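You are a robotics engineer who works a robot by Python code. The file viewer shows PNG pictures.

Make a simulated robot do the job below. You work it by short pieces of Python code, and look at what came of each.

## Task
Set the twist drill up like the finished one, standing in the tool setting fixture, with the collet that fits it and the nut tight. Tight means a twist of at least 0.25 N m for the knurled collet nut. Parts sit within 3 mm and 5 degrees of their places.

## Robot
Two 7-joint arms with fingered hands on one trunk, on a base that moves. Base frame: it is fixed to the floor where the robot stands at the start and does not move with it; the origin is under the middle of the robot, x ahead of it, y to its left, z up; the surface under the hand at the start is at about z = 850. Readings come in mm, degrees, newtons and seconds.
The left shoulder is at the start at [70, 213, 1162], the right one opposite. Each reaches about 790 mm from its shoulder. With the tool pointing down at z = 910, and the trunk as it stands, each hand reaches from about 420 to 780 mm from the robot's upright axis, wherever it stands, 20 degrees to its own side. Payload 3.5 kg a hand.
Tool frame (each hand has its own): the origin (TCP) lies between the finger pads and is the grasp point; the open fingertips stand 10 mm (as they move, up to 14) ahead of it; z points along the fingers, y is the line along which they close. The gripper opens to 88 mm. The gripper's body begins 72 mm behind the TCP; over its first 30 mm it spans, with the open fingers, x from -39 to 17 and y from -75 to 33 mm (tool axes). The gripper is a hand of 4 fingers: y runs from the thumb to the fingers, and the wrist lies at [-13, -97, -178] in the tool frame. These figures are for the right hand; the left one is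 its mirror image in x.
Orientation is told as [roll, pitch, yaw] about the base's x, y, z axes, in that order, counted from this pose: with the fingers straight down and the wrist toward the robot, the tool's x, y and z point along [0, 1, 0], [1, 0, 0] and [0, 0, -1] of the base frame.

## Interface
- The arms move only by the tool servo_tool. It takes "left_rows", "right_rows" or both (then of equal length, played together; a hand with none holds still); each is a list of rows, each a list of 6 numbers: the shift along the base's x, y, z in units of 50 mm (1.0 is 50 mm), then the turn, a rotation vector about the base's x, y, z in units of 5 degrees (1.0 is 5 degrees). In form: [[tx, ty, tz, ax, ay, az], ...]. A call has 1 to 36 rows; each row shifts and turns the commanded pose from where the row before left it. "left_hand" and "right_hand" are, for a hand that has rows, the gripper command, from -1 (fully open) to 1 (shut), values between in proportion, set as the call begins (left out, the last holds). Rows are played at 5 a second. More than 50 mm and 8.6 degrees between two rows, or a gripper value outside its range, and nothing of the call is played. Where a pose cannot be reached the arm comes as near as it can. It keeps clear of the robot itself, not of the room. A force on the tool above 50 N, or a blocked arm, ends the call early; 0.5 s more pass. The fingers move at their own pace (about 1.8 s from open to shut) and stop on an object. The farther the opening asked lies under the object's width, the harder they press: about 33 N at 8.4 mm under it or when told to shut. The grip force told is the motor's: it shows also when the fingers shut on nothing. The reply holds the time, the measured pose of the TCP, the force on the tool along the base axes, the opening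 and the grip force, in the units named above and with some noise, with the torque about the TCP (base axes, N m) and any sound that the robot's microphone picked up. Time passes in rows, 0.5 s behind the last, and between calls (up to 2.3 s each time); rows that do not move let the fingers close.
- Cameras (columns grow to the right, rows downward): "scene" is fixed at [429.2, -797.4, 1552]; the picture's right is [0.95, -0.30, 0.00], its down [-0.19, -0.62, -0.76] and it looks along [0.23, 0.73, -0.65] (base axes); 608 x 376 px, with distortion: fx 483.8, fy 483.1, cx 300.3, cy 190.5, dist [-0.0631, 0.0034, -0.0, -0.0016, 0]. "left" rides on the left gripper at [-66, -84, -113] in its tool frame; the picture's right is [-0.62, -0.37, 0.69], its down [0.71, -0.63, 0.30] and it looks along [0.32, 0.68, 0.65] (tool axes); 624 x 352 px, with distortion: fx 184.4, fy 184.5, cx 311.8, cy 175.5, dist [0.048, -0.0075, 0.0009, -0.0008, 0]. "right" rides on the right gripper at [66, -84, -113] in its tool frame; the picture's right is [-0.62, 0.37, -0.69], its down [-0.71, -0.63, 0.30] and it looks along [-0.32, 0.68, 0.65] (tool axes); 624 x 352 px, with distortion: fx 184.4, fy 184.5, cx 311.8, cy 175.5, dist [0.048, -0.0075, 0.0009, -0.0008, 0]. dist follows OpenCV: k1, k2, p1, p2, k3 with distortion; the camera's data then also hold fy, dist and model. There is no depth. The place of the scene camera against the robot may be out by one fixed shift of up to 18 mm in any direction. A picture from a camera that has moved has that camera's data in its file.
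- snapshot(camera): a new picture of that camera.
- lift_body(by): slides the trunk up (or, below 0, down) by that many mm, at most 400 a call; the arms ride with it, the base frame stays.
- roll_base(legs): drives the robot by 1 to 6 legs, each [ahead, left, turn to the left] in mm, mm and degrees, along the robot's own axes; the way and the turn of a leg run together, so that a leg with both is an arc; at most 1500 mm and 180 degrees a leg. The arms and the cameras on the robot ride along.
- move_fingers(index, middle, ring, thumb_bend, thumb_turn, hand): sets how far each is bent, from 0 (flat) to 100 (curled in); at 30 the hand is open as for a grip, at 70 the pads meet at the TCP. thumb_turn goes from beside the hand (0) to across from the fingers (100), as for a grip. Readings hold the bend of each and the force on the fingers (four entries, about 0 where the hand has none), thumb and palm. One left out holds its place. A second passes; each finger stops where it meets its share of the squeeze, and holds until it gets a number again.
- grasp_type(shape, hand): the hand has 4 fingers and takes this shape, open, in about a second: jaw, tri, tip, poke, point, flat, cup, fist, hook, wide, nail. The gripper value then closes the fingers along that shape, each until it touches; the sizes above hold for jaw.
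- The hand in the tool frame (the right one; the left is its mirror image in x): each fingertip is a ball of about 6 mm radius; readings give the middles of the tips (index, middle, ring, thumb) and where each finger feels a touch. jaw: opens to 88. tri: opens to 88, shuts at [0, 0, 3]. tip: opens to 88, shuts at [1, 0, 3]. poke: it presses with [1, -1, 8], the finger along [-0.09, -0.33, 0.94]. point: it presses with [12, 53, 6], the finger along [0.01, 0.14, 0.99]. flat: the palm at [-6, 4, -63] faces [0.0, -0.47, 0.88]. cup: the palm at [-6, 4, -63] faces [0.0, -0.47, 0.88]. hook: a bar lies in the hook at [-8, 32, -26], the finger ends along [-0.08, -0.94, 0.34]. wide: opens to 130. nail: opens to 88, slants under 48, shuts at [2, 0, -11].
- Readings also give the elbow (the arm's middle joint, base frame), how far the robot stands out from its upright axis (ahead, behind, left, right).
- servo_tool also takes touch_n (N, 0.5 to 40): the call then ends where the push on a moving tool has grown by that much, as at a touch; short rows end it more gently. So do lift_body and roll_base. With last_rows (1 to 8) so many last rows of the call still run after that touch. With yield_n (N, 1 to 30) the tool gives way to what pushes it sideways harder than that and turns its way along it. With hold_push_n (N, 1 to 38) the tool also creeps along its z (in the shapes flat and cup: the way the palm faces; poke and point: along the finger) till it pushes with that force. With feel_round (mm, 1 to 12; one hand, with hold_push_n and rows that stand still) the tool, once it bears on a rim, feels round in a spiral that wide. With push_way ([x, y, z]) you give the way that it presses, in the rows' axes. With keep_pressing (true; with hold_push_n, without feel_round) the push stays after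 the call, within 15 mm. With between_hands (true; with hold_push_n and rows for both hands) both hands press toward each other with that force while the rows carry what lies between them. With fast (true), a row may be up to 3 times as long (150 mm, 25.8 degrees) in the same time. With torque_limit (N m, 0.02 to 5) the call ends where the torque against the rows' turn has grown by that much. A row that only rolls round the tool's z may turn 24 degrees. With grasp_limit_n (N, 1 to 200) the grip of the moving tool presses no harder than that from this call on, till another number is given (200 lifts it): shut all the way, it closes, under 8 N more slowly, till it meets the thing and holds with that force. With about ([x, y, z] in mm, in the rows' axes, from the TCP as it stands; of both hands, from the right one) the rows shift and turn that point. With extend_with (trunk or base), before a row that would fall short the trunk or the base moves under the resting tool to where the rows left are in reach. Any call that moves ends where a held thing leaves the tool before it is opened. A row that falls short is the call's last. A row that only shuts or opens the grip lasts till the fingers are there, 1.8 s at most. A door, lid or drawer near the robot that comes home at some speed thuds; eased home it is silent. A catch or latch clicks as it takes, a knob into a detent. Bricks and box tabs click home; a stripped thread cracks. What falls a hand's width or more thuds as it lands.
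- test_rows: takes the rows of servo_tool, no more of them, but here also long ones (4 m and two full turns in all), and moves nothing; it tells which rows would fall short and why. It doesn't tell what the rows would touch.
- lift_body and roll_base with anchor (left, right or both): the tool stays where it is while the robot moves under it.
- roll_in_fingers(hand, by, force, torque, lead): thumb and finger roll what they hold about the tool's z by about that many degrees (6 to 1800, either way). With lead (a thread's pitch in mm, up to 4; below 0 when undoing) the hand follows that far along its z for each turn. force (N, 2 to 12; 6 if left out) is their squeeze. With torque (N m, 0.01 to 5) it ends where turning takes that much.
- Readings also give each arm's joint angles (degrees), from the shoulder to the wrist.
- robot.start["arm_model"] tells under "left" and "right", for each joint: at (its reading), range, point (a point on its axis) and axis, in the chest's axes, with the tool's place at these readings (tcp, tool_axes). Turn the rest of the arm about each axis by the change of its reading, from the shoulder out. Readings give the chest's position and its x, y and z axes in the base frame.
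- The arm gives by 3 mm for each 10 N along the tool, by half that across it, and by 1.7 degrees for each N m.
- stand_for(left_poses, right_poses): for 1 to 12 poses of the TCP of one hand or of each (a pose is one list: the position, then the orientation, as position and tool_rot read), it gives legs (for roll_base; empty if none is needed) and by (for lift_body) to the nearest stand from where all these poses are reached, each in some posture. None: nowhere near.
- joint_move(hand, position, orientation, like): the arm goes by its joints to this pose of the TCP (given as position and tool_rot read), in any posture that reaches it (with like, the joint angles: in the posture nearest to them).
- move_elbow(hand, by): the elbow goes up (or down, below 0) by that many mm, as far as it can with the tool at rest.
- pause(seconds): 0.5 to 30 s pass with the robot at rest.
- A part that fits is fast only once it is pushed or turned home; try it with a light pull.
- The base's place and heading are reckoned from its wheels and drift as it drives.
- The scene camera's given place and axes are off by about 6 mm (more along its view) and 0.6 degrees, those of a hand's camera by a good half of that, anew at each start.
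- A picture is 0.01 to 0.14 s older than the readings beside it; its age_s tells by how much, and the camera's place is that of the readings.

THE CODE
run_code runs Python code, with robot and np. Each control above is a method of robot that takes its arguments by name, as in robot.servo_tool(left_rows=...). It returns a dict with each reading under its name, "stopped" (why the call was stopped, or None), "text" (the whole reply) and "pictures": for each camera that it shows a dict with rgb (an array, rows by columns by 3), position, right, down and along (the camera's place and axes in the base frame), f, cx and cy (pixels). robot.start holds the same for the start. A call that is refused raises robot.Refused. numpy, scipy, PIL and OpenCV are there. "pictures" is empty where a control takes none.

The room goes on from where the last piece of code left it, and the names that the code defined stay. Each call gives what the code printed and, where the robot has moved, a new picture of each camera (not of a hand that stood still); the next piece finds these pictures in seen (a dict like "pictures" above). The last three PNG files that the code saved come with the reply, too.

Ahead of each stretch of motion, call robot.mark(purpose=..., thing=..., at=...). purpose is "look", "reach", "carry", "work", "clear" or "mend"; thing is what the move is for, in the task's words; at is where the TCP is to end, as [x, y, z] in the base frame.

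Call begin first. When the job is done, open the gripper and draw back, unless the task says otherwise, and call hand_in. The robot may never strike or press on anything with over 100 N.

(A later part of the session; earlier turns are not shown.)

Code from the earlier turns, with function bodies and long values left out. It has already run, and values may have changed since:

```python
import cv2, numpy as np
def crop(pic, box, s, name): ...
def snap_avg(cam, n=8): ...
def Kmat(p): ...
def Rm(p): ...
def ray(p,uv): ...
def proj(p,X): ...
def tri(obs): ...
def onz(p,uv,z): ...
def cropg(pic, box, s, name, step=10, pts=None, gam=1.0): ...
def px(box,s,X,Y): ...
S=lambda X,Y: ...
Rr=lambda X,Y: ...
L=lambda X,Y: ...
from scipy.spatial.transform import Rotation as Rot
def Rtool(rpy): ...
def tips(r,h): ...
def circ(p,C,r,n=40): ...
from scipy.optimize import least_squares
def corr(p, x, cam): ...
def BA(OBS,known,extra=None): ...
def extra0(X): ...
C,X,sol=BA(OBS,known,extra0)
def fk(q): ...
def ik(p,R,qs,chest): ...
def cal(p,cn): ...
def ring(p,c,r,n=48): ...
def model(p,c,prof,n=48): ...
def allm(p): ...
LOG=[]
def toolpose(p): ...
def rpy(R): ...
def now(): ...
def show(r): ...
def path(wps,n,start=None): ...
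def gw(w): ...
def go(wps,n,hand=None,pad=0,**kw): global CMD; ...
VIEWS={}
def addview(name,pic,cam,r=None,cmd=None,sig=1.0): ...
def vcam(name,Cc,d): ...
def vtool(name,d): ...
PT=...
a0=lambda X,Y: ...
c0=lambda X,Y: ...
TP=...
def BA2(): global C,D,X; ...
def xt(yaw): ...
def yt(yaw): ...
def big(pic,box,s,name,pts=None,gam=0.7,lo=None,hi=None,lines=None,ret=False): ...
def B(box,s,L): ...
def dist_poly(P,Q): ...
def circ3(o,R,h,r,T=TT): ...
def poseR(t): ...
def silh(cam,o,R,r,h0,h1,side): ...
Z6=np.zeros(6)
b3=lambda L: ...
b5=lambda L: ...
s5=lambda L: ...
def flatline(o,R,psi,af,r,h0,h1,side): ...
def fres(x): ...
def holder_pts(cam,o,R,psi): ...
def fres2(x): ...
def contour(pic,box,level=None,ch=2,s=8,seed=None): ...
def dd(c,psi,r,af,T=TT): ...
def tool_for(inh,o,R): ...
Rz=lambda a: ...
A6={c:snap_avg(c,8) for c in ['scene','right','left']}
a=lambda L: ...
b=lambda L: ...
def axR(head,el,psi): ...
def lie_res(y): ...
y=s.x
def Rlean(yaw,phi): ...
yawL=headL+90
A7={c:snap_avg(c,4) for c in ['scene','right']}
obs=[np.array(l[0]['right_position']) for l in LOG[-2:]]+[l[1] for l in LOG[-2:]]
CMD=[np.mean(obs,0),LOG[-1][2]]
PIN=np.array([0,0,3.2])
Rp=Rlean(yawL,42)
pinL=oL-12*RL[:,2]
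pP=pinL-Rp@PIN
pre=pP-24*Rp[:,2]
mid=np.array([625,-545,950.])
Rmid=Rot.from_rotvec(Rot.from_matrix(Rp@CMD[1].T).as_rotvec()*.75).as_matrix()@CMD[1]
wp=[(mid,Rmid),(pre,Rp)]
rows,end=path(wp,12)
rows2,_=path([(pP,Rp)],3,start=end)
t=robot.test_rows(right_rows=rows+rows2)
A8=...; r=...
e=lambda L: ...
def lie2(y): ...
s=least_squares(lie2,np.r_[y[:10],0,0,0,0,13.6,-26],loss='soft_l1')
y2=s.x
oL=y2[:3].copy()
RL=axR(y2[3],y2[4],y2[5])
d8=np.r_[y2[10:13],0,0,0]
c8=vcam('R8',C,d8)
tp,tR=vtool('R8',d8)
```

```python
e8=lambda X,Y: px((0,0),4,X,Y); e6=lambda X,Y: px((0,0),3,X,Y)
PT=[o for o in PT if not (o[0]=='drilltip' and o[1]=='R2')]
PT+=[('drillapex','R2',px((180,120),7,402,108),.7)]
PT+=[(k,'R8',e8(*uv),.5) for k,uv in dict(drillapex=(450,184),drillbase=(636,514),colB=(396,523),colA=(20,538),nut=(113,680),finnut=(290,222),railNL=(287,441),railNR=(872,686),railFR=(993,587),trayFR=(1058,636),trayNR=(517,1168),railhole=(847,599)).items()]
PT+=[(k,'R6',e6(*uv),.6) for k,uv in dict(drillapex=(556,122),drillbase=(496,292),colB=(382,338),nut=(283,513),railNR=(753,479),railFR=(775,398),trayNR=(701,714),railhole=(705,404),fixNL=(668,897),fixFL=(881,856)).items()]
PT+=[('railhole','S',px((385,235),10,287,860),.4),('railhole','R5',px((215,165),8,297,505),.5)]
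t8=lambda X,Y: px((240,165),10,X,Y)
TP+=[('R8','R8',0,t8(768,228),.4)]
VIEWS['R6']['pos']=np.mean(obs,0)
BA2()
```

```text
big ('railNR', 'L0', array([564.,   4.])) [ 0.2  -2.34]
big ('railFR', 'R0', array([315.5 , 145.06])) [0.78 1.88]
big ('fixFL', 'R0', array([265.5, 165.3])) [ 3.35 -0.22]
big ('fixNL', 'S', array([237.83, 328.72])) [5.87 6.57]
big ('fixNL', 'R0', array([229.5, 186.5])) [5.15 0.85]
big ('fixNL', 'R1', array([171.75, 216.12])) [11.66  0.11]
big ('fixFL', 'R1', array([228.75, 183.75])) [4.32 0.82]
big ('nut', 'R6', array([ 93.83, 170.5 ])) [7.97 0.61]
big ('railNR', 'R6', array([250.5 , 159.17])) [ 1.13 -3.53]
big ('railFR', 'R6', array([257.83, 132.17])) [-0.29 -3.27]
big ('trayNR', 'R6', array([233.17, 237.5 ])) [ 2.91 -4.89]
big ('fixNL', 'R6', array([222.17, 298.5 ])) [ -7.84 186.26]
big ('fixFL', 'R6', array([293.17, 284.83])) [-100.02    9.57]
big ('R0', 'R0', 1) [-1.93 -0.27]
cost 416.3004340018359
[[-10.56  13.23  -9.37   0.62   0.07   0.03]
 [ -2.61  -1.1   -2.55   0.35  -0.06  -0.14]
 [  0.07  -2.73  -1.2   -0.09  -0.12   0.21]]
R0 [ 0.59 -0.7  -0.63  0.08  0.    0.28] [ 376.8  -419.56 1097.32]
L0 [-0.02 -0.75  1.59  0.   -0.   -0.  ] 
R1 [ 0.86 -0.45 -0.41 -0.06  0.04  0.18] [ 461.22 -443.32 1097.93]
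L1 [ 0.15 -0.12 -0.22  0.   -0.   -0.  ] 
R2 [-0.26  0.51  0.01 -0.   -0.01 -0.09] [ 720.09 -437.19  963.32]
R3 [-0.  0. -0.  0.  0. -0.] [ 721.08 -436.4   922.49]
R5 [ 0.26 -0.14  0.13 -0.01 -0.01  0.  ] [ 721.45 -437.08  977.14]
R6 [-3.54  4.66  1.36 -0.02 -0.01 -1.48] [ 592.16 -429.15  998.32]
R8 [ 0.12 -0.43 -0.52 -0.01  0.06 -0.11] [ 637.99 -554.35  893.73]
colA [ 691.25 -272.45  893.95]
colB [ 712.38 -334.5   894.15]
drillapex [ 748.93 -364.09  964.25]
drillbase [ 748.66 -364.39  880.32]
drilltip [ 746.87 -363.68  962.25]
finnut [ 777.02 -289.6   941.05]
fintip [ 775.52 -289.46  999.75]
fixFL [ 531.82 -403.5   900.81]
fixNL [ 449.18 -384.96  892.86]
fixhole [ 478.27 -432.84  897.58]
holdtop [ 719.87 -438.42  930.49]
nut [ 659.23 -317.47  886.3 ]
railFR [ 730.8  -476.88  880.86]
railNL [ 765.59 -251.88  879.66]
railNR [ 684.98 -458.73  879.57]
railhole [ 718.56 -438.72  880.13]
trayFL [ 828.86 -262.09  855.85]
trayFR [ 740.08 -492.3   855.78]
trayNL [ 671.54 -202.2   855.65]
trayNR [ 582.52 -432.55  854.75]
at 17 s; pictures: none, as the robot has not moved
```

```python
SC=vcam('S',C,Z6)
def lie3(y):
    yy=y.copy(); yy[6:9]+=D['R6'][:3]; yy[10:13]+=D['R8'][:3]
    r=lie2(yy); r[:3]=y[6:9]/.4; r[45:48]=y[10:13]/.4
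    return r
for v in ('R6','R8'): VIEWS[v]['R']=Rot.from_rotvec(np.radians(D[v][3:])).as_matrix()@VIEWS[v]['R']; D[v][3:]=0
y0=y2.copy(); y0[6:9]=0; y0[10:13]=0
s=least_squares(lie3,y0,loss='soft_l1'); y2=s.x; print(s.cost,y2)
oL=y2[:3].copy(); RL=axR(y2[3],y2[4],y2[5]); headL,elL=y2[3],y2[4]
d8=np.r_[y2[10:13]+D['R8'][:3],0,0,0]; c8=vcam('R8',C,d8); tp,tR=vtool('R8',d8); print(tp,CMD[0],rpy(tR))
print('pinch point in tool',tR.T@(oL-13*RL[:,2]-tp), oL-13*RL[:,2], 'axis in tool',tR.T@RL[:,2])
for h,rr in [(0,13.3),(-25.8,19.7),(-38.2,19.4),(y2[9],12.2)]: print(h,oL+RL[:,2]*h,circ3(oL,RL,h,rr)[:,2].min())
```

```text
35.83325240084411 [ 639.03 -546.87  876.7  -109.87   13.77  -36.13    5.32   -0.01    0.22  -72.28    0.01    0.      0.02   -0.13   13.27  -26.22]
[ 638.   -554.34  893.75] [ 637.26 -553.83  894.25] [ 42.06  -0.29 -18.93]
pinch point in tool [ 1.38 -1.34 28.37] [ 643.33 -535.    873.61] axis in tool [-0.56 -0.01 -0.83]
0 [ 639.03 -546.87  876.7 ] 863.7843881064331
-25.8 [ 647.55 -523.3   870.56] 851.4261318108711
-38.2 [ 651.65 -511.98  867.61] 848.7653967722799
-72.27667462387296 [ 662.9  -480.85  859.49] 847.6456135782245
at 17 s; pictures: none, as the robot has not moved
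```

```python
PT=[o for o in PT if not (o[1]=='R6' and o[0] in('fixNL','fixFL'))]
PT+=[('fixFL','R6',e6(668,897),.7)]
VIEWS['R6']['R']=toolpose(A6['right'])[1]; VIEWS['R8']['R']=toolpose(A8['right'])[1]
BA2()
SC=vcam('S',C,Z6)
for v in ('R6','R8'): VIEWS[v]['R']=Rot.from_rotvec(np.radians(D[v][3:])).as_matrix()@VIEWS[v]['R']; D[v][3:]=0
s=least_squares(lie3,y0,loss='soft_l1'); y2=s.x; print(s.cost,y2)
oL=y2[:3].copy(); RL=axR(y2[3],y2[4],y2[5]); headL,elL=y2[3],y2[4]
d8=np.r_[y2[10:13]+D['R8'][:3],0,0,0]; c8=vcam('R8',C,d8); tp,tR=vtool('R8',d8); print(tp,CMD[0],rpy(tR))
print('pinch point in tool',tR.T@(oL-13*RL[:,2]-tp), oL-13*RL[:,2], 'axis in tool',tR.T@RL[:,2])
for h,rr in [(0,13.3),(-25.8,19.7),(-38.2,19.4),(y2[9],12.2)]: print(h,oL+RL[:,2]*h,circ3(oL,RL,h,rr)[:,2].min())
```

```text
big ('trayNR', 'R0', array([276.61, 167.17])) [0.85 2.01]
big ('railNR', 'L0', array([564.,   4.])) [ 0.05 -2.29]
cost 35.63553287972732
[[-11.02   9.97 -10.48   0.82   0.07  -0.05]
 [ -2.41  -0.84  -1.87   0.28   0.02  -0.07]
 [  0.6   -2.96  -1.42  -0.05  -0.14   0.26]]
R0 [ 0.06  0.53 -0.27  0.05 -0.02  0.01] [ 376.27 -418.32 1097.68]
L0 [ 0.03 -0.93  1.52 -0.    0.    0.  ] 
R1 [ 0.45 -0.11 -0.32 -0.05  0.02  0.03] [ 460.81 -442.98 1098.02]
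L1 [ 0.07 -0.16 -0.27  0.   -0.    0.  ] 
R2 [-0.57  0.49  0.26 -0.01 -0.   -0.04] [ 719.78 -437.21  963.57]
R3 [-0.  0.  0.  0. -0.  0.] [ 721.08 -436.4   922.49]
R5 [ 0.48 -0.02  0.11 -0.   -0.02  0.  ] [ 721.67 -436.96  977.12]
R6 [-0.36  0.2   0.12  0.02  0.02  0.05] [ 595.34 -433.61  997.08]
R8 [ 0.07 -0.52 -0.25  0.01  0.05 -0.09] [ 637.94 -554.44  894.01]
colA [ 690.86 -272.85  894.17]
colB [ 711.82 -335.13  894.44]
drillapex [ 748.56 -364.22  964.22]
drillbase [ 748.27 -364.61  880.64]
drilltip [ 746.37 -363.84  962.58]
finnut [ 776.36 -290.01  941.26]
fintip [ 775.07 -289.71  999.97]
fixFL [ 531.26 -400.51  897.25]
fixNL [ 444.58 -379.8   896.71]
fixhole [ 477.81 -432.39  897.85]
holdtop [ 719.61 -438.46  930.68]
nut [ 658.82 -318.12  886.49]
railFR [ 731.58 -476.53  880.2 ]
railNL [ 764.86 -252.36  880.  ]
railNR [ 684.83 -459.02  879.93]
railhole [ 719.09 -438.67  880.02]
trayFL [ 828.25 -262.6   856.3 ]
trayFR [ 739.6  -492.49  856.28]
trayNL [ 670.9  -202.63  856.19]
trayNR [ 582.42 -433.57  855.52]
24.24998319308981 [ 639.12 -547.41  877.37 -108.99   13.36  -36.89    0.1     0.14    0.02  -71.65    0.15   -0.05    0.13   -0.46   13.22  -26.34]
[ 638.1  -554.48  894.13] [ 637.26 -553.83  894.25] [ 42.08  -0.29 -18.91]
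pinch point in tool [ 1.37 -1.41 27.85] [ 643.23 -535.45  874.37] axis in tool [-0.57 -0.   -0.82]
0 [ 639.12 -547.41  877.37] 864.4361111964932
-25.8 [ 647.29 -523.67  871.41] 852.2467298356613
-38.2 [ 651.21 -512.26  868.54] 849.672422644258
-71.65416297972935 [ 661.8  -481.49  860.81] 848.943980943188
at 17 s; pictures: none, as the robot has not moved
```

```python
CMD=[tp.copy(),tR.copy()]
pinL=oL-12.5*RL[:,2]; pP=pinL-tR@np.array([0.6,-0.4,3.0])
robot.mark(purpose="mend",thing="tool holder",at=pP.round().tolist())
r=go([(pP,tR)],4)
A9={c:snap_avg(c,3) for c in ['right']}; r9=r
r=robot.servo_tool(right_rows=[[0]*6]*2,right_hand=1,grasp_limit_n=10); show(r)
A10={c:snap_avg(c,4) for c in ['right']}; r10=r
addview('R10',A10['right'],'right',r10,CMD[0],sig=.7); c10=vcam('R10',C,Z6)
big(A9['right'],(240,165,345,275),10,'a.png',hi=250,gam=.7,pts=holder_pts(c10,oL,RL,0))
big(A10['right'],(240,165,345,275),10,'b.png',hi=250,gam=.7,pts=holder_pts(c10,oL,RL,0))
```

```text
t 19.1 stop None | cam-tcp [ 640.28 -536.79  874.94] [ 42.09  -0.16 -18.89] | read [639.1, -535.9, 875.2] [42.0, -0.2, -19.0]
 F [-0.2, -1.3, 0.1] T [0.0, 0.03, 0.01] w 45.2 grip 0.0 ff [0.0, 0.0, 0.0, 0.0, 0.0, 0.0]
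 tips [[0.0, 28.9, 2.9], [-7.9, -2.5, -39.6], [-20.6, -6.2, -45.7], [1.2, -29.8, 2.2]] q [93.2, 55.3, 0.0, 41.1, -55.2, -22.1, 13.4]
 >> right joints allow a turn about the tool's z of: [100.0, 0.0]
t 21.0 stop None | cam-tcp [ 640.6  -537.06  874.86] [ 42.07  -0.18 -18.9 ] | read [639.4, -536.2, 875.1] [42.0, -0.3, -19.0]
 F [0.6, -0.3, -0.2] T [0.01, -0.03, -0.03] w 22.6 grip 5.0 ff [3.6, 0.1, 0.0, 0.1, 3.6, 0.0]
 tips [[-0.6, 18.9, 3.5], [-6.5, -2.8, -42.9], [-20.0, -6.8, -49.7], [0.6, -16.1, 3.1]] q [93.2, 55.3, 0.0, 41.1, -55.2, -22.1, 13.4]
 >> right_mean force: [-0.01, -0.08, -0.12]
 >> right_touch: [[1.7, 15.9, 3.2], -, -, [0.7, -10.9, 1.8]]
 >> right joints allow a turn about the tool's z of: [100.0, 0.0]
at 21 s; pictures: scene, right, a.png, b.png
```

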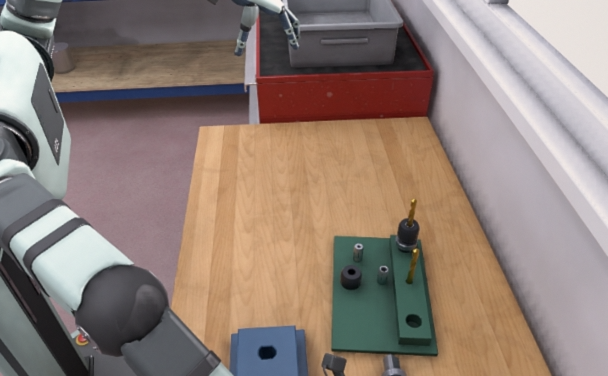

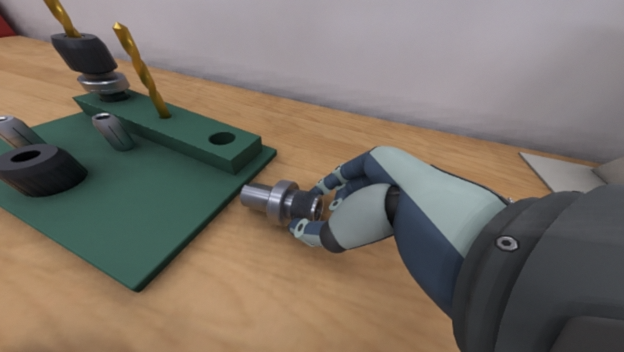

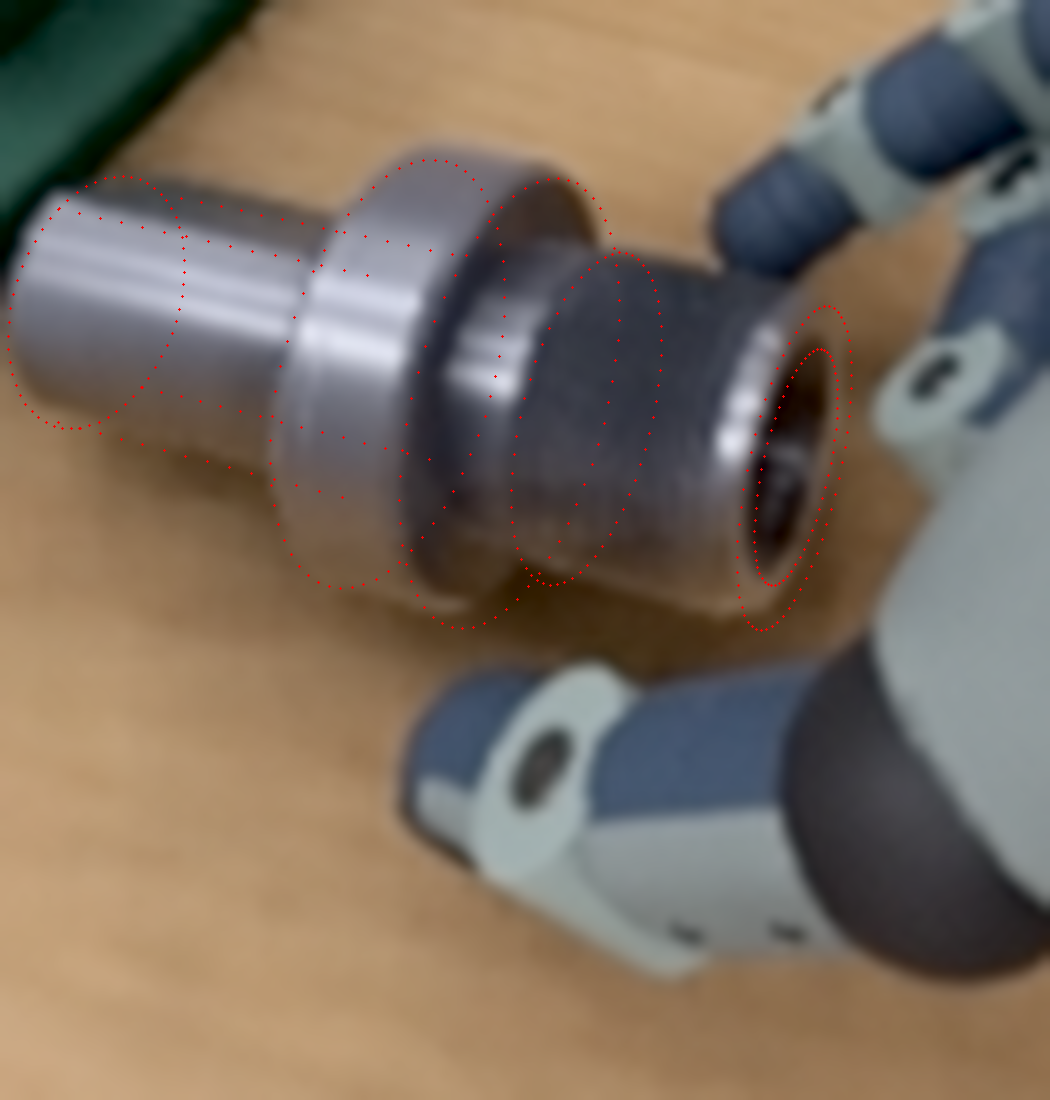

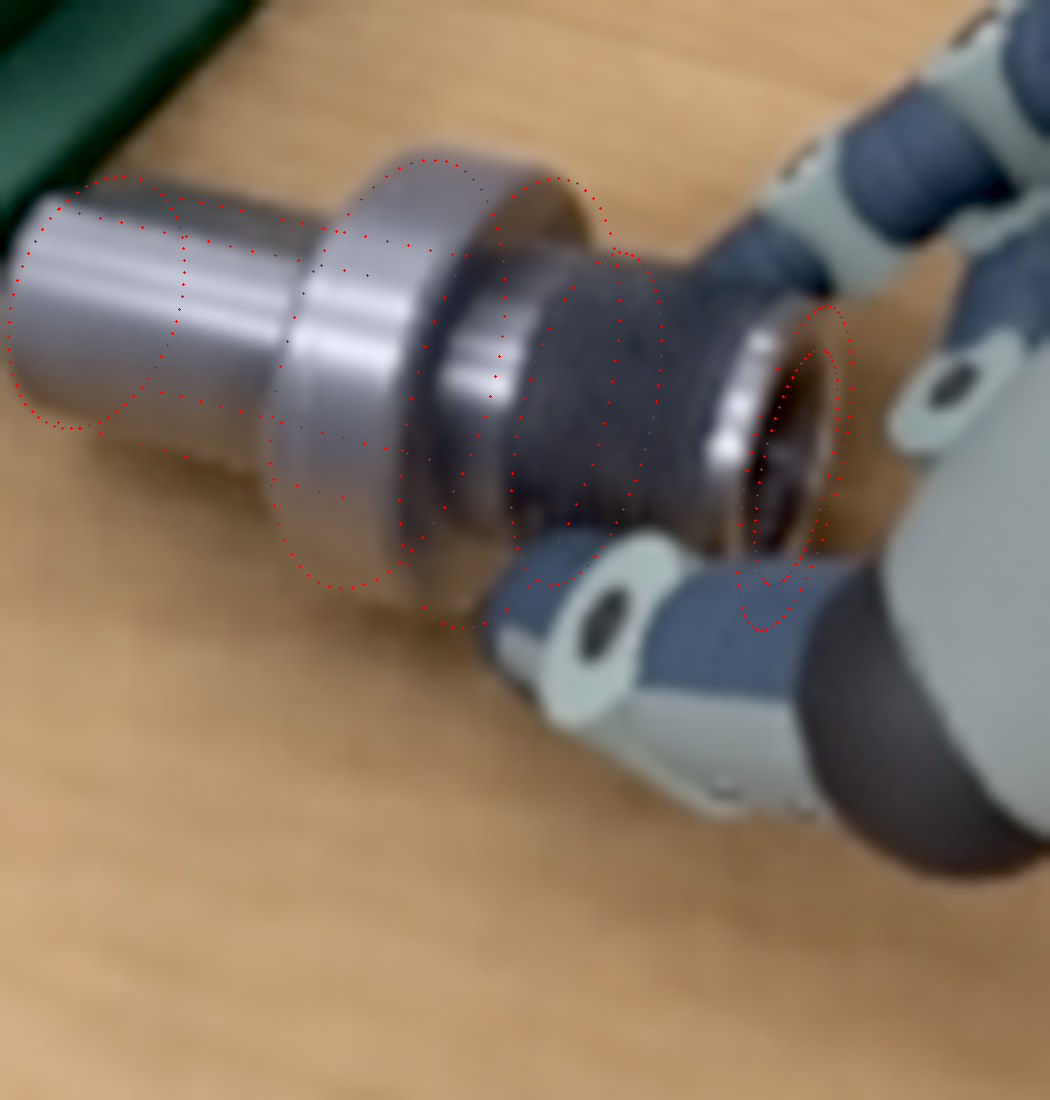

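```python
def rows_from(poses,start=None):
    p,R=start or CMD; rows=[]
    for q,Q in poses:
        rows.append(np.r_[(np.array(q)-p)/50,np.degrees(Rot.from_matrix(Q@R.T).as_rotvec())/5].tolist()); p,R=np.array(q,float),Q
    return rows,[p,R]
def play(poses,pad=0,**kw):
    global CMD
    rows,end=rows_from(poses); r=robot.servo_tool(right_rows=rows+[[0]*6]*pad,**kw); CMD=end; show(r)
    if r['stopped']: CMD=[(np.array(r['right_position'])+LOG[-1][1])/2,LOG[-1][2]]
    return r
def ease(n):
    u=np.linspace(0,1,n+1)[1:]; return 0.25*u+0.75*(3*u**2-2*u**3)
rim=circ3(oL,RL,-72,12.2); piv=rim[rim[:,2].argmin()]; axv=np.array([np.cos(np.radians(headL+90)),np.sin(np.radians(headL+90)),0])
Hin=(CMD[1].T@(oL-CMD[0]),CMD[1].T@RL)
poses=[]
for s_ in ease(15):
    Q=Rot.from_rotvec(axv*np.radians(-(90-elL)*s_)).as_matrix()
    poses.append((piv+Q@(CMD[0]-piv)+np.array([-0.35,-0.94,0])*10*s_+[0,0,2*s_+10*s_**2],Q@CMD[1]))
rows,end=rows_from(poses); print(np.abs(rows).max(0),end[0],rpy(end[1]),end[1]@Hin[1])
t=robot.test_rows(right_rows=rows); print(t['text'])
if 'every row is in reach' in t['text']:
    robot.mark(purpose="mend",thing="tool holder",at=end[0].round().tolist())
    r=play(poses)
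    A11={c:snap_avg(c,8) for c in ['scene','right']}; r11=r
    addview('R11',A11['right'],'right',r11,CMD[0],sig=.7); c11=vcam('R11',C,Z6); tp,tR=vtool('R11',Z6); o=tp+tR@Hin[0]; R=tR@Hin[1]; print(o)
    big(A11['right'],(230,155,345,265),10,'a.png',hi=250,gam=.7,pts=holder_pts(c11,o,R,0))
    big(A11['scene'],(360,300,430,376),14,'b.png',hi=220,gam=.7,pts=holder_pts(SC,o,R,0))
```

```text
[0.04 0.12 0.11 1.33 0.46 0.  ] [ 662.23 -480.68  923.17] [-34.56   0.01 -18.69] [[ 0.83 -0.56  0.  ]
 [ 0.56  0.83 -0.  ]
 [-0.   -0.    1.  ]]
every row is in reach
right fingertips at the last pose, as now bent (base frame): [[678.0, -487.0, 921.0], [663.0, -461.0, 963.0], [658.0, -467.0, 975.0], [644.0, -476.0, 921.0]]
t 25.1 stop None | cam-tcp [ 659.5  -480.48  923.19] [-34.6    0.12 -18.77] | read [659.7, -478.5, 922.9] [-34.5, 0.0, -18.9]
 F [-0.5, -0.5, -2.6] T [-0.02, 0.0, -0.03] w 22.3 grip 10.7 ff [8.5, 0.1, 0.0, 0.0, 8.5, 0.0]
 tips [[0.6, 18.4, 2.8], [-6.8, -2.3, -48.9], [-20.5, -4.5, -54.6], [-1.0, -15.5, 2.3]] q [113.7, -12.3, -38.0, 88.1, 1.6, -2.5, 10.5]
 >> right_touch: [[-0.1, 14.8, 2.6], -, -, [-0.3, -11.5, 1.4]]
 >> right joints allow a turn about the tool's z of: [90.0, -90.0]
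[ 659.73 -480.9   932.78]
at 25 s; pictures: scene, right, a.png, b.png
```

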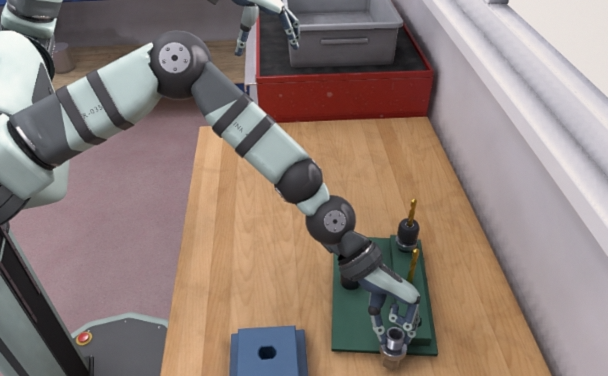

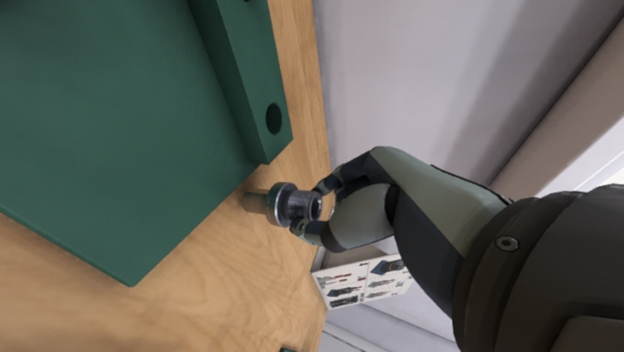

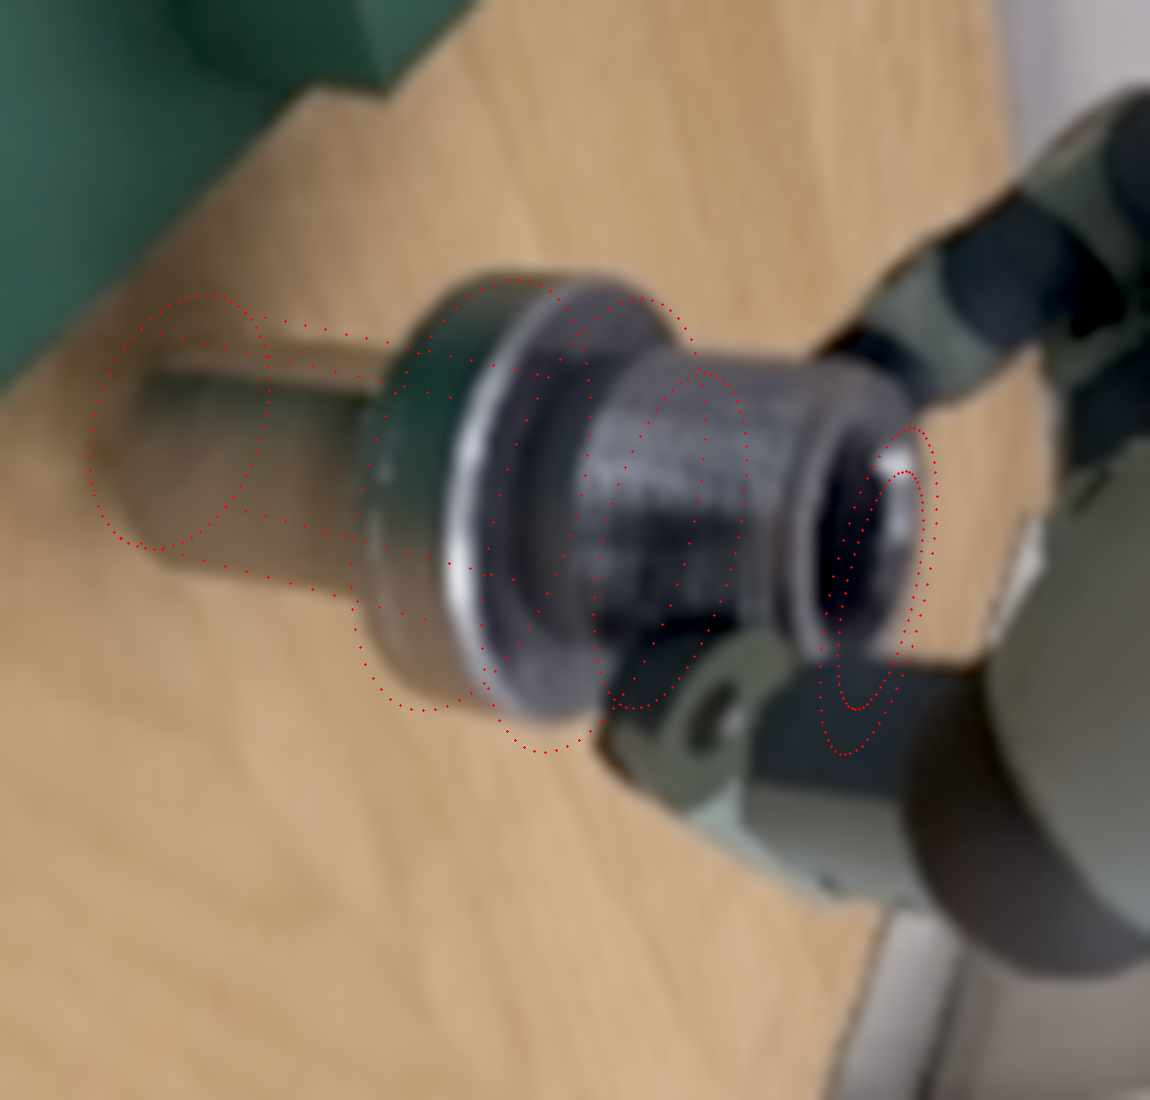

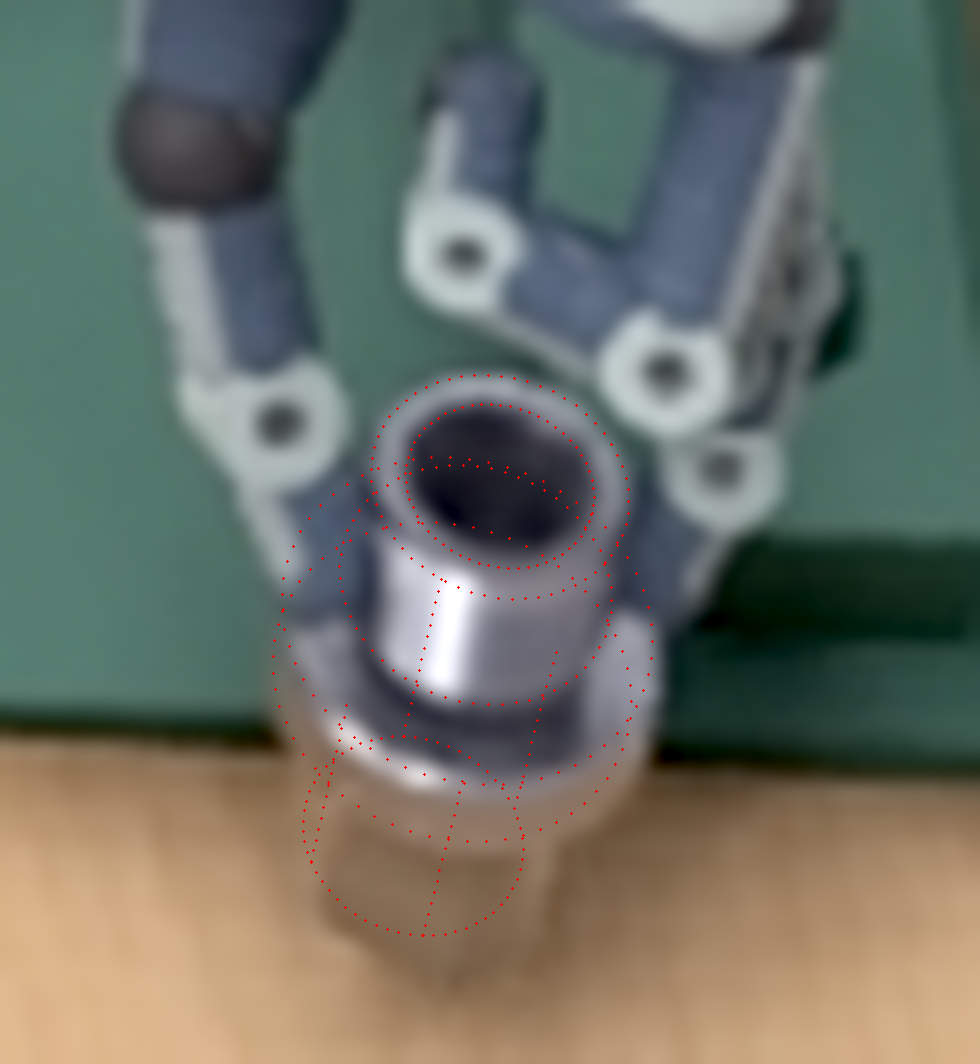

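```python
HP=dict(ti=(0,9.7),to=(0,13.2),ch=(-1.0,12.8),nb=(-19,14.2),ft=(-26,19.5),fb=(-38.2,19.3),sb=(-71.7,12.2))
def fit_holder(view,ER,ES,o0,psi0,fixd=None,sd=.7):
    def res(y):
        o=y[:3]; R=poseR(y[3:5]); c=vcam(view,C,np.r_[y[6:9],0,0,0]); r=[y[6:9]/sd,[(y[5]-psi0)/15]]
        for cam,E in ((c,ER),(SC,ES)):
            for k,P_,sg in E:
                if k in HP: Q=proj(cam,circ3(o,R,*HP[k]))
                elif k[0]=='sil': Q=min([silh(cam,o,R,k[1],20,-100,sd_) for sd_ in(-1,1)],key=lambda Q:np.abs(dist_poly(P_,Q)).sum())
                elif k[0]=='flat': Q=proj(cam,flatline(o,R,y[5]+k[1],9.8,12.2,-20,-100,k[2]))
                r.append(dist_poly(P_,Q)/sg)
        return np.concatenate(r)
    s=least_squares(res,np.r_[o0,0,0,psi0,0,0,0],loss='soft_l1'); y=s.x
    print('cost',s.cost,'o',y[:3],'tilt',y[3:5],'psi',y[5],'d',y[6:9]); print(np.round(s.fun[4:],1))
    return y[:3].copy(),poseR(y[3:5])@Rz(y[5]),np.r_[y[6:9],0,0,0]
e=lambda L:B((230,155),10,L); f=lambda L:B((360,300),14,L)
ER=[('ti',e([(815,560),(825,490),(850,435),(820,620),(905,465)]),.4),('ch',e([(800,560),(810,480),(835,415),(805,630)]),.6),('to',e([(915,420),(925,490),(905,590)]),.5),
(('sil',13.4),e([(720,352),(800,362)]),.4),('nb',e([(580,470),(600,410),(640,365),(582,540)]),.8),('ft',e([(458,560),(465,460),(495,380),(545,310),(590,285),(470,630),(500,690)]),.4),
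('fb',e([(360,500),(368,420),(400,345),(450,295),(370,600),(400,670)]),.4),(('flat',0,1),e([(160,372),(360,395)]),.3),(('sil',12.2),e([(190,572),(340,595)]),.4),(('flat',0,-1),e([(300,338),(380,348)]),.6),('sb',e([(112,470),(130,400),(130,540)]),.8)]
ES=[('ti',f([(405,470),(440,415),(500,403),(570,430),(597,490),(570,540),(520,552),(440,530)]),.4),('to',f([(370,460),(410,392),(490,372),(580,400),(630,480)]),.4),('nb',f([(378,650),(420,690),(490,707),(560,690)]),.6),
('ft',f([(345,738),(420,778),(500,790),(580,770),(640,710),(655,660)]),.4),(('sil',12.2),f([(550,850),(540,920)]),.7),('sb',f([(370,950),(450,965)]),1.)]
o,R,d=fit_holder('R11',ER,ES,o,35)
c11=vcam('R11',C,d); tp,tR=vtool('R11',d); Hin=(tR.T@(o-tp),tR.T@R); print(tp,Hin, 'pinch mid in holder',Hin[1].T@(np.array([-0.2,1.5,2.3])-Hin[0]))
big(A11['right'],(230,155,345,265),10,'a.png',hi=250,gam=.7,pts=holder_pts(c11,o,R,0))
big(A11['scene'],(360,300,430,376),14,'b.png',hi=220,gam=.7,pts=holder_pts(SC,o,R,0))
```

```text
cost 32.72483639932743 o [ 661.29 -478.8   930.55] tilt [-7.26  2.77] psi 42.652984088812566 d [-2.16  0.72  0.1 ]
[-0.1 -0.  -0.1  0.3 -0.9 -2.4 -2.  -1.7 -2.5 -0.6 -0.5 -2.1  1.3  0.7  0.8  0.9 -0.1 -0.5  2.   2.7  1.8  0.9 -0.4  1.3  0.3 -3.2 -1.2 -0.6 -1.3 -3.8 -2.1
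 -0.1 -0.1 -0.2  0.5 -0.4 -0.7  0.  -0.5  0.3  0.6 -0.   0.2  0.7  0.4  0.8  0.3  0.8  0.8  0.9  1.   1.3  0.4 -0.3  0.6  0.4 -0.1  1.   0.7  0.4 -0.2 -0.8
 -0.2 -0.2 -0.6 -1.7 -2.2]
[ 658.32 -479.17  923.18] (array([-3.11,  2.68, -6.81]), array([[ 0.79,  0.42, -0.45],
       [ 0.48, -0.88,  0.  ],
       [-0.4 , -0.22, -0.89]])) pinch mid in holder [-1.88  0.3  -9.45]
at 25 s; pictures: a.png, b.png
```

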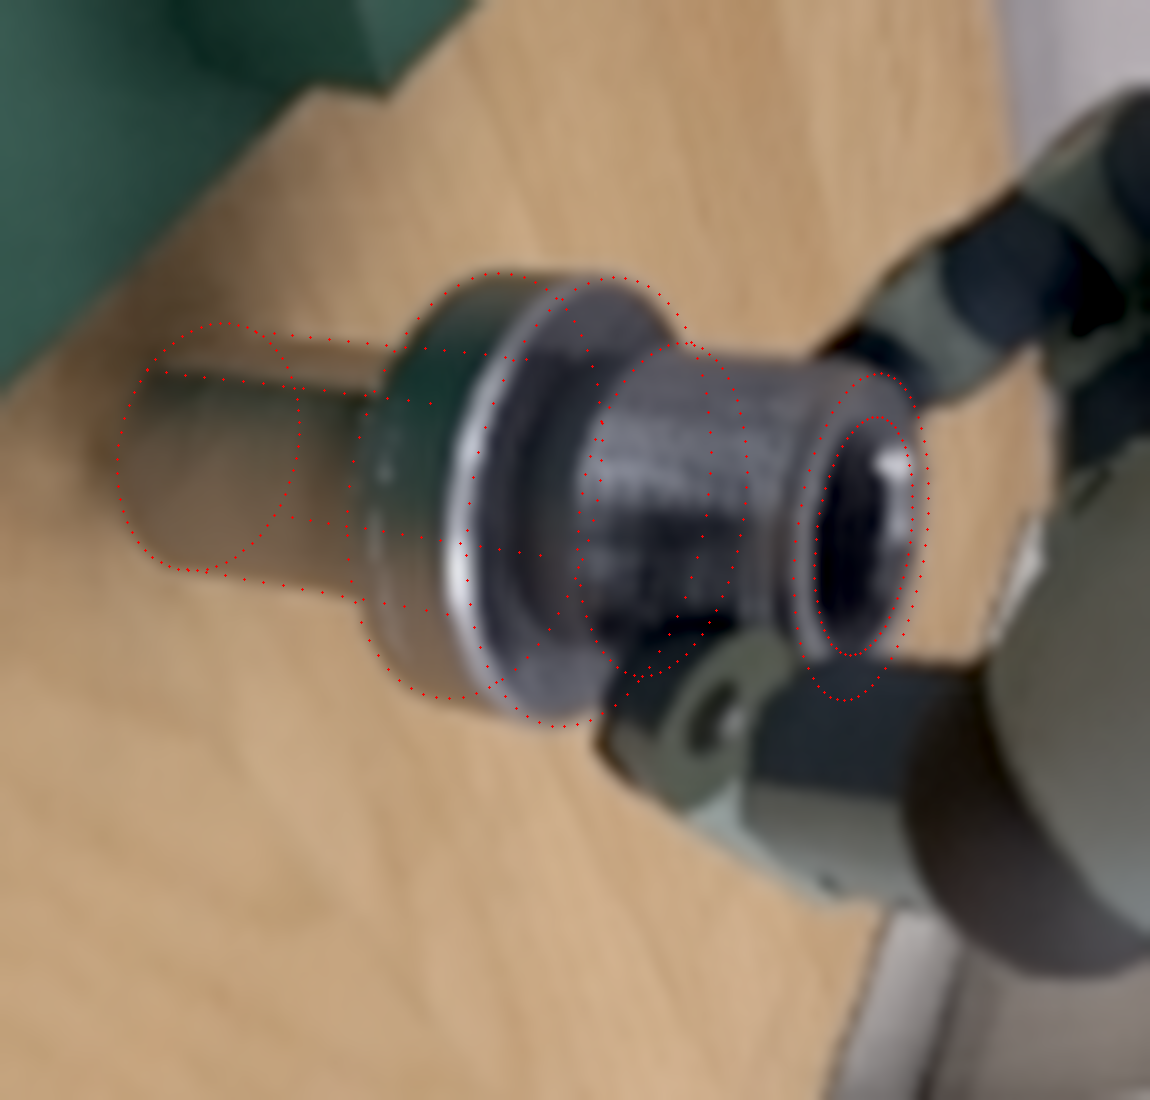

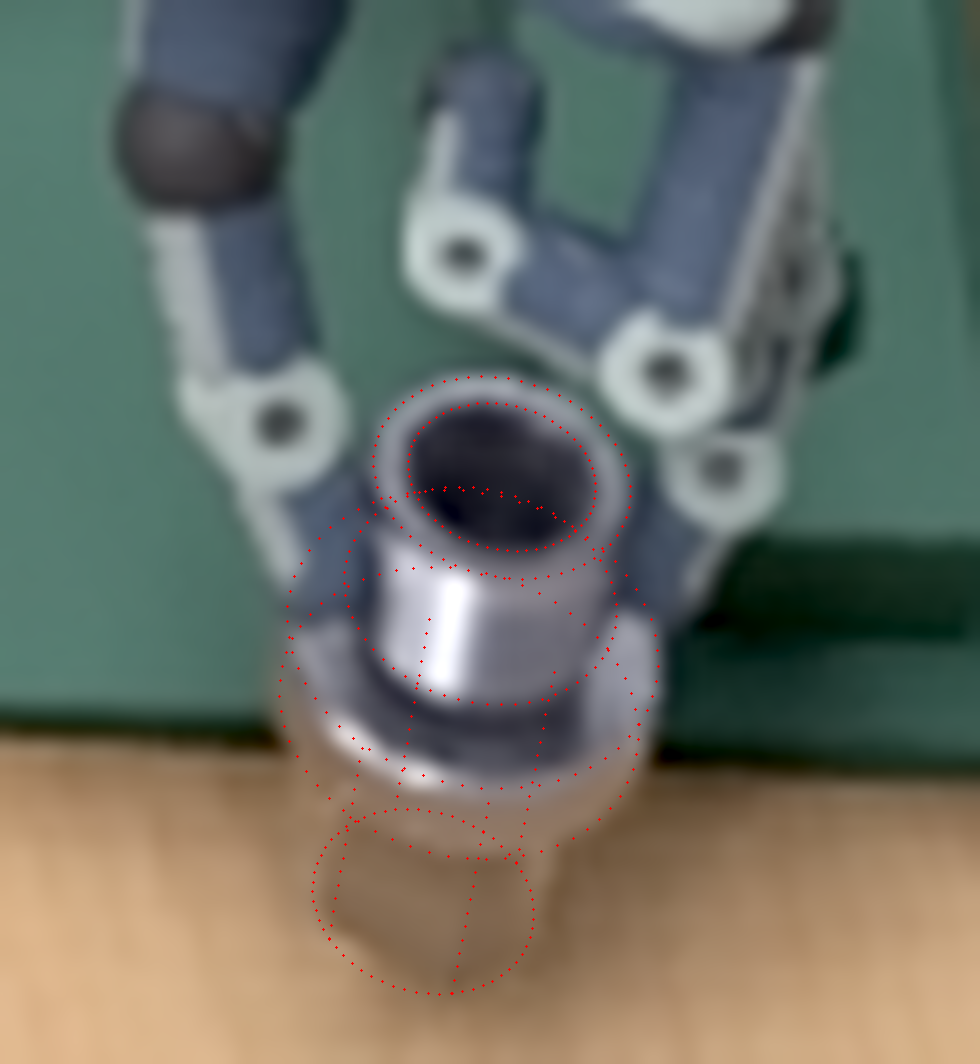

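```python
print(CMD[0],tp)
CMD=[(tp+vtool('R11',Z6)[0])/2,tR.copy()]
HOLE=np.array([477.7,-432.5,897.4])
pT,RT=tool_for(Hin,[HOLE[0],HOLE[1],976.5],Rz(77.5)); print(pT,rpy(RT))
def slerp(Ra,Rb,s): return Rot.from_rotvec(Rot.from_matrix(Rb@Ra.T).as_rotvec()*s).as_matrix()@Ra
wp=[(CMD[0]+[-35,5,42],slerp(CMD[1],RT,.25)),((CMD[0]+pT)/2*[1,1,0]+[-20,5,pT[2]+8],slerp(CMD[1],RT,.65)),(pT,RT)]
rows,_=path(wp,16); print(np.abs(rows).max(0))
t=robot.test_rows(right_rows=rows+[[0,0,-0.85,0,0,0]]); print(t['text'])
if 'every row is in reach' in t['text']:
    robot.mark(purpose="carry",thing="tool holder",at=pT.round().tolist())
    r=go(wp,16)
    A12={c:snap_avg(c,8) for c in ['scene','right']}; r12=r
    addview('R12',A12['right'],'right',r12,CMD[0],sig=.7)
    c12=vcam('R12',C,Z6); tp,tR=vtool('R12',Z6); o=tp+tR@Hin[0]; R=tR@Hin[1]; print(o,R)
    big(A12['right'],(215,165,335,255),10,'a.png',hi=220,pts=np.vstack([holder_pts(c12,o,R,0),proj(c12,dd(HOLE,76.7,13.05,10.6))]))
    big(A12['scene'],(235,300,300,370),14,'b.png',hi=220,pts=np.vstack([holder_pts(SC,o,R,0),proj(SC,dd(HOLE,76.7,13.05,10.6))]))
```

```text
[ 662.23 -480.68  923.17] [ 658.32 -479.17  923.18]
[ 475.22 -433.52  969.01] [-26.84  -0.15  15.9 ]
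[0.36 0.12 0.21 0.14 0.01 0.62]
every row is in reach
right fingertips at the last pose, as now bent (base frame): [[494.0, -430.0, 924.0], [469.0, -419.0, 973.0], [470.0, -429.0, 985.0], [462.0, -439.0, 925.0]]
t 28.8 stop None | cam-tcp [ 476.98 -434.35  970.21] [-26.87  -0.13  15.92] | read [477.4, -433.1, 968.0] [-26.7, -0.4, 15.8]
 F [0.3, -0.6, -4.2] T [0.01, -0.01, -0.02] w 22.2 grip 9.5 ff [8.6, 0.1, 0.0, 0.1, 8.5, 0.0]
 tips [[0.6, 18.4, 2.8], [-6.8, -2.3, -48.9], [-20.5, -4.5, -54.6], [-1.0, -15.5, 2.3]] q [145.7, 5.2, -50.2, 139.0, -43.5, 27.4, -68.5]
 >> right_touch: [[-0.3, 15.4, 3.1], -, -, [0.0, -10.5, 2.5]]
 >> right joints allow a turn about the tool's z of: [20.0, -150.0]
[ 479.01 -432.63  976.56] [[ 0.22 -0.98  0.  ]
 [ 0.98  0.22  0.  ]
 [-0.    0.    1.  ]]
at 29 s; pictures: scene, right, a.png, b.png
```

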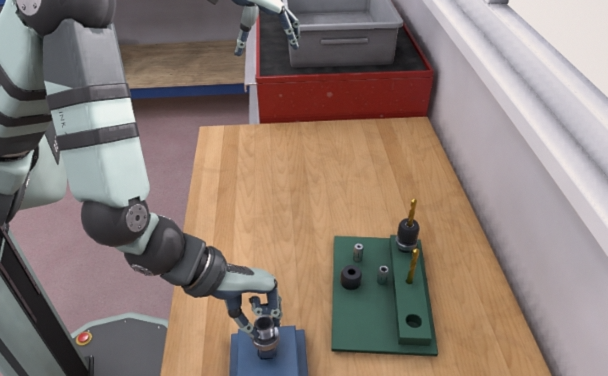

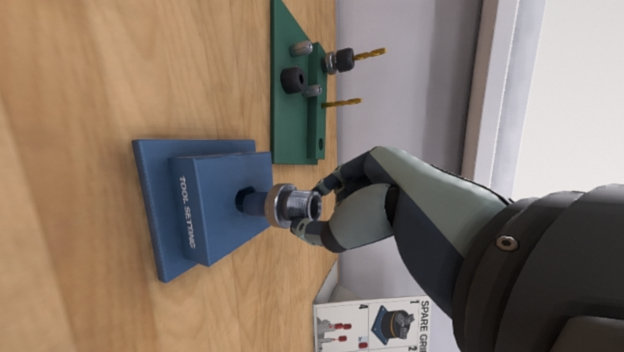

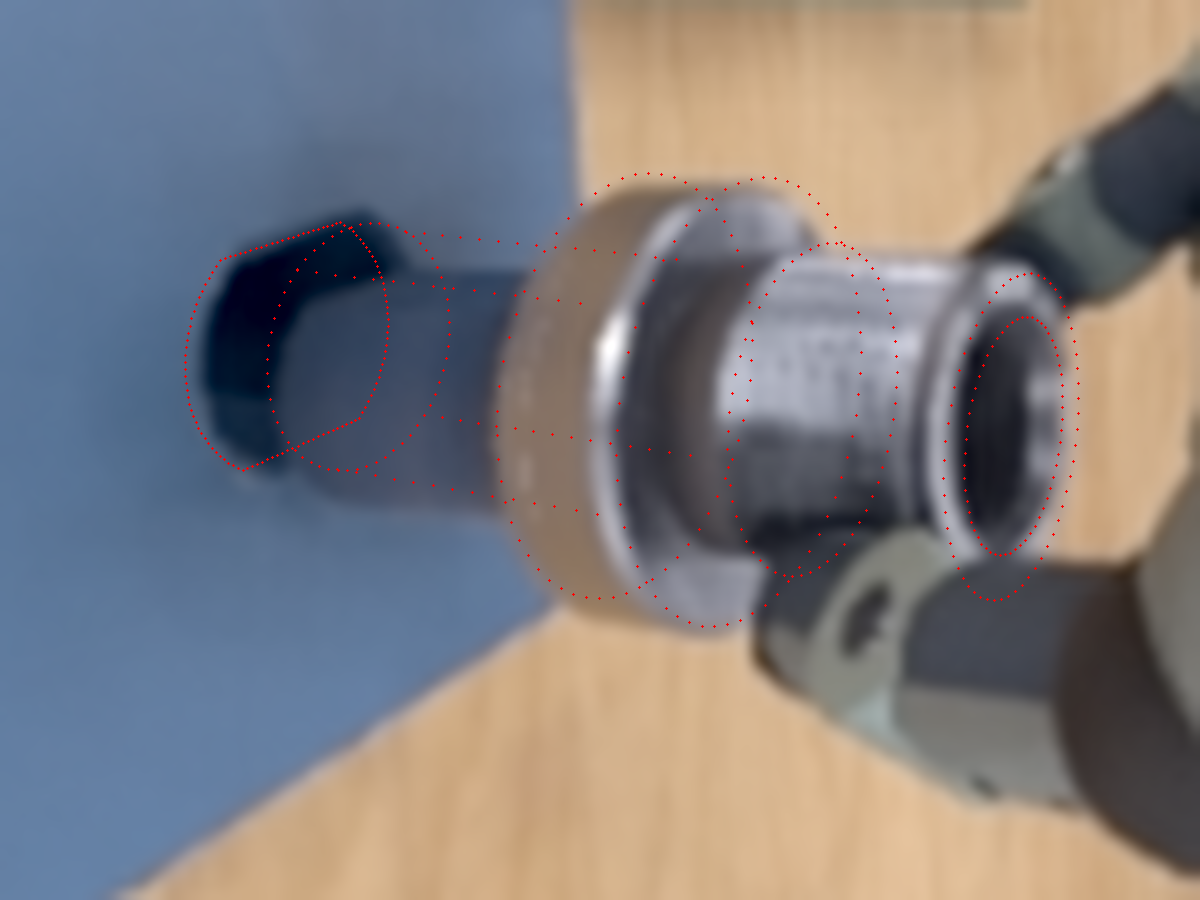

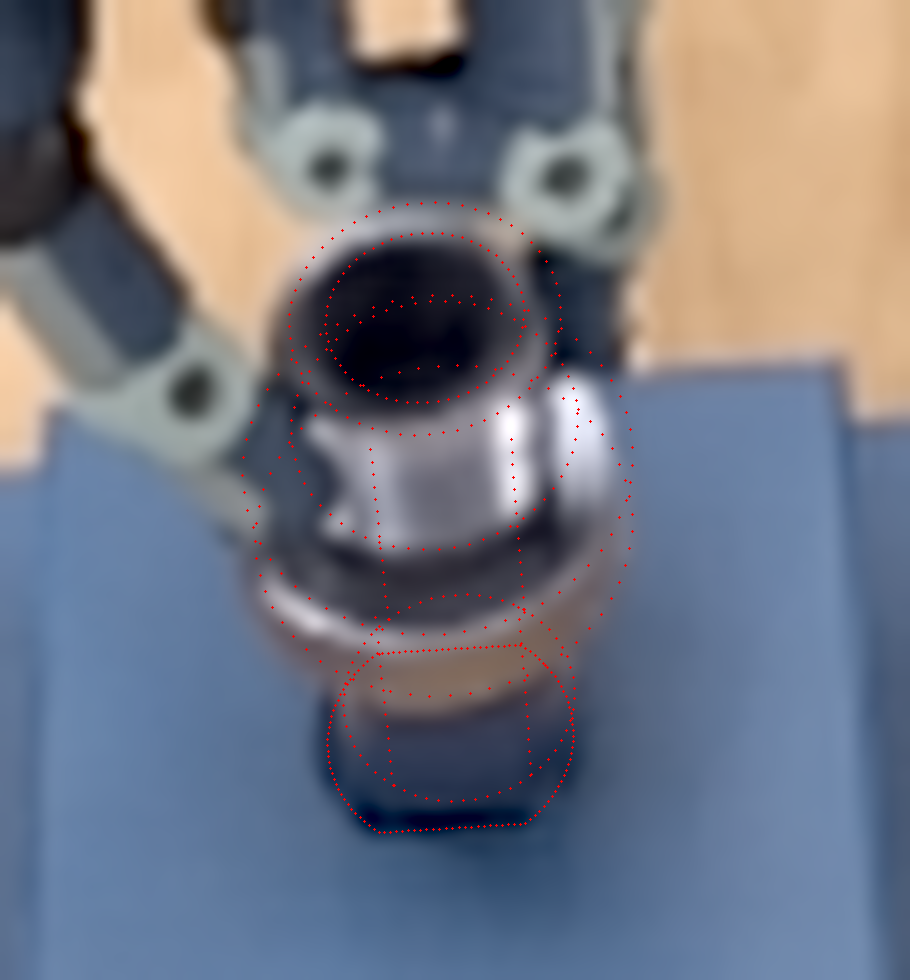

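```python
big(A12['right'],(228,178,288,228),18,'a.png',lo=0,hi=170,gam=.75)
big(A12['scene'],(247,330,287,366),26,'b.png',lo=0,hi=150,gam=.75)
big(A12['right'],(120,0,400,300),4,'c.png',hi=230,pts=proj(c12,np.array(list(X.values()))))
```

```text
at 29 s; pictures: a.png, b.png, c.png
```

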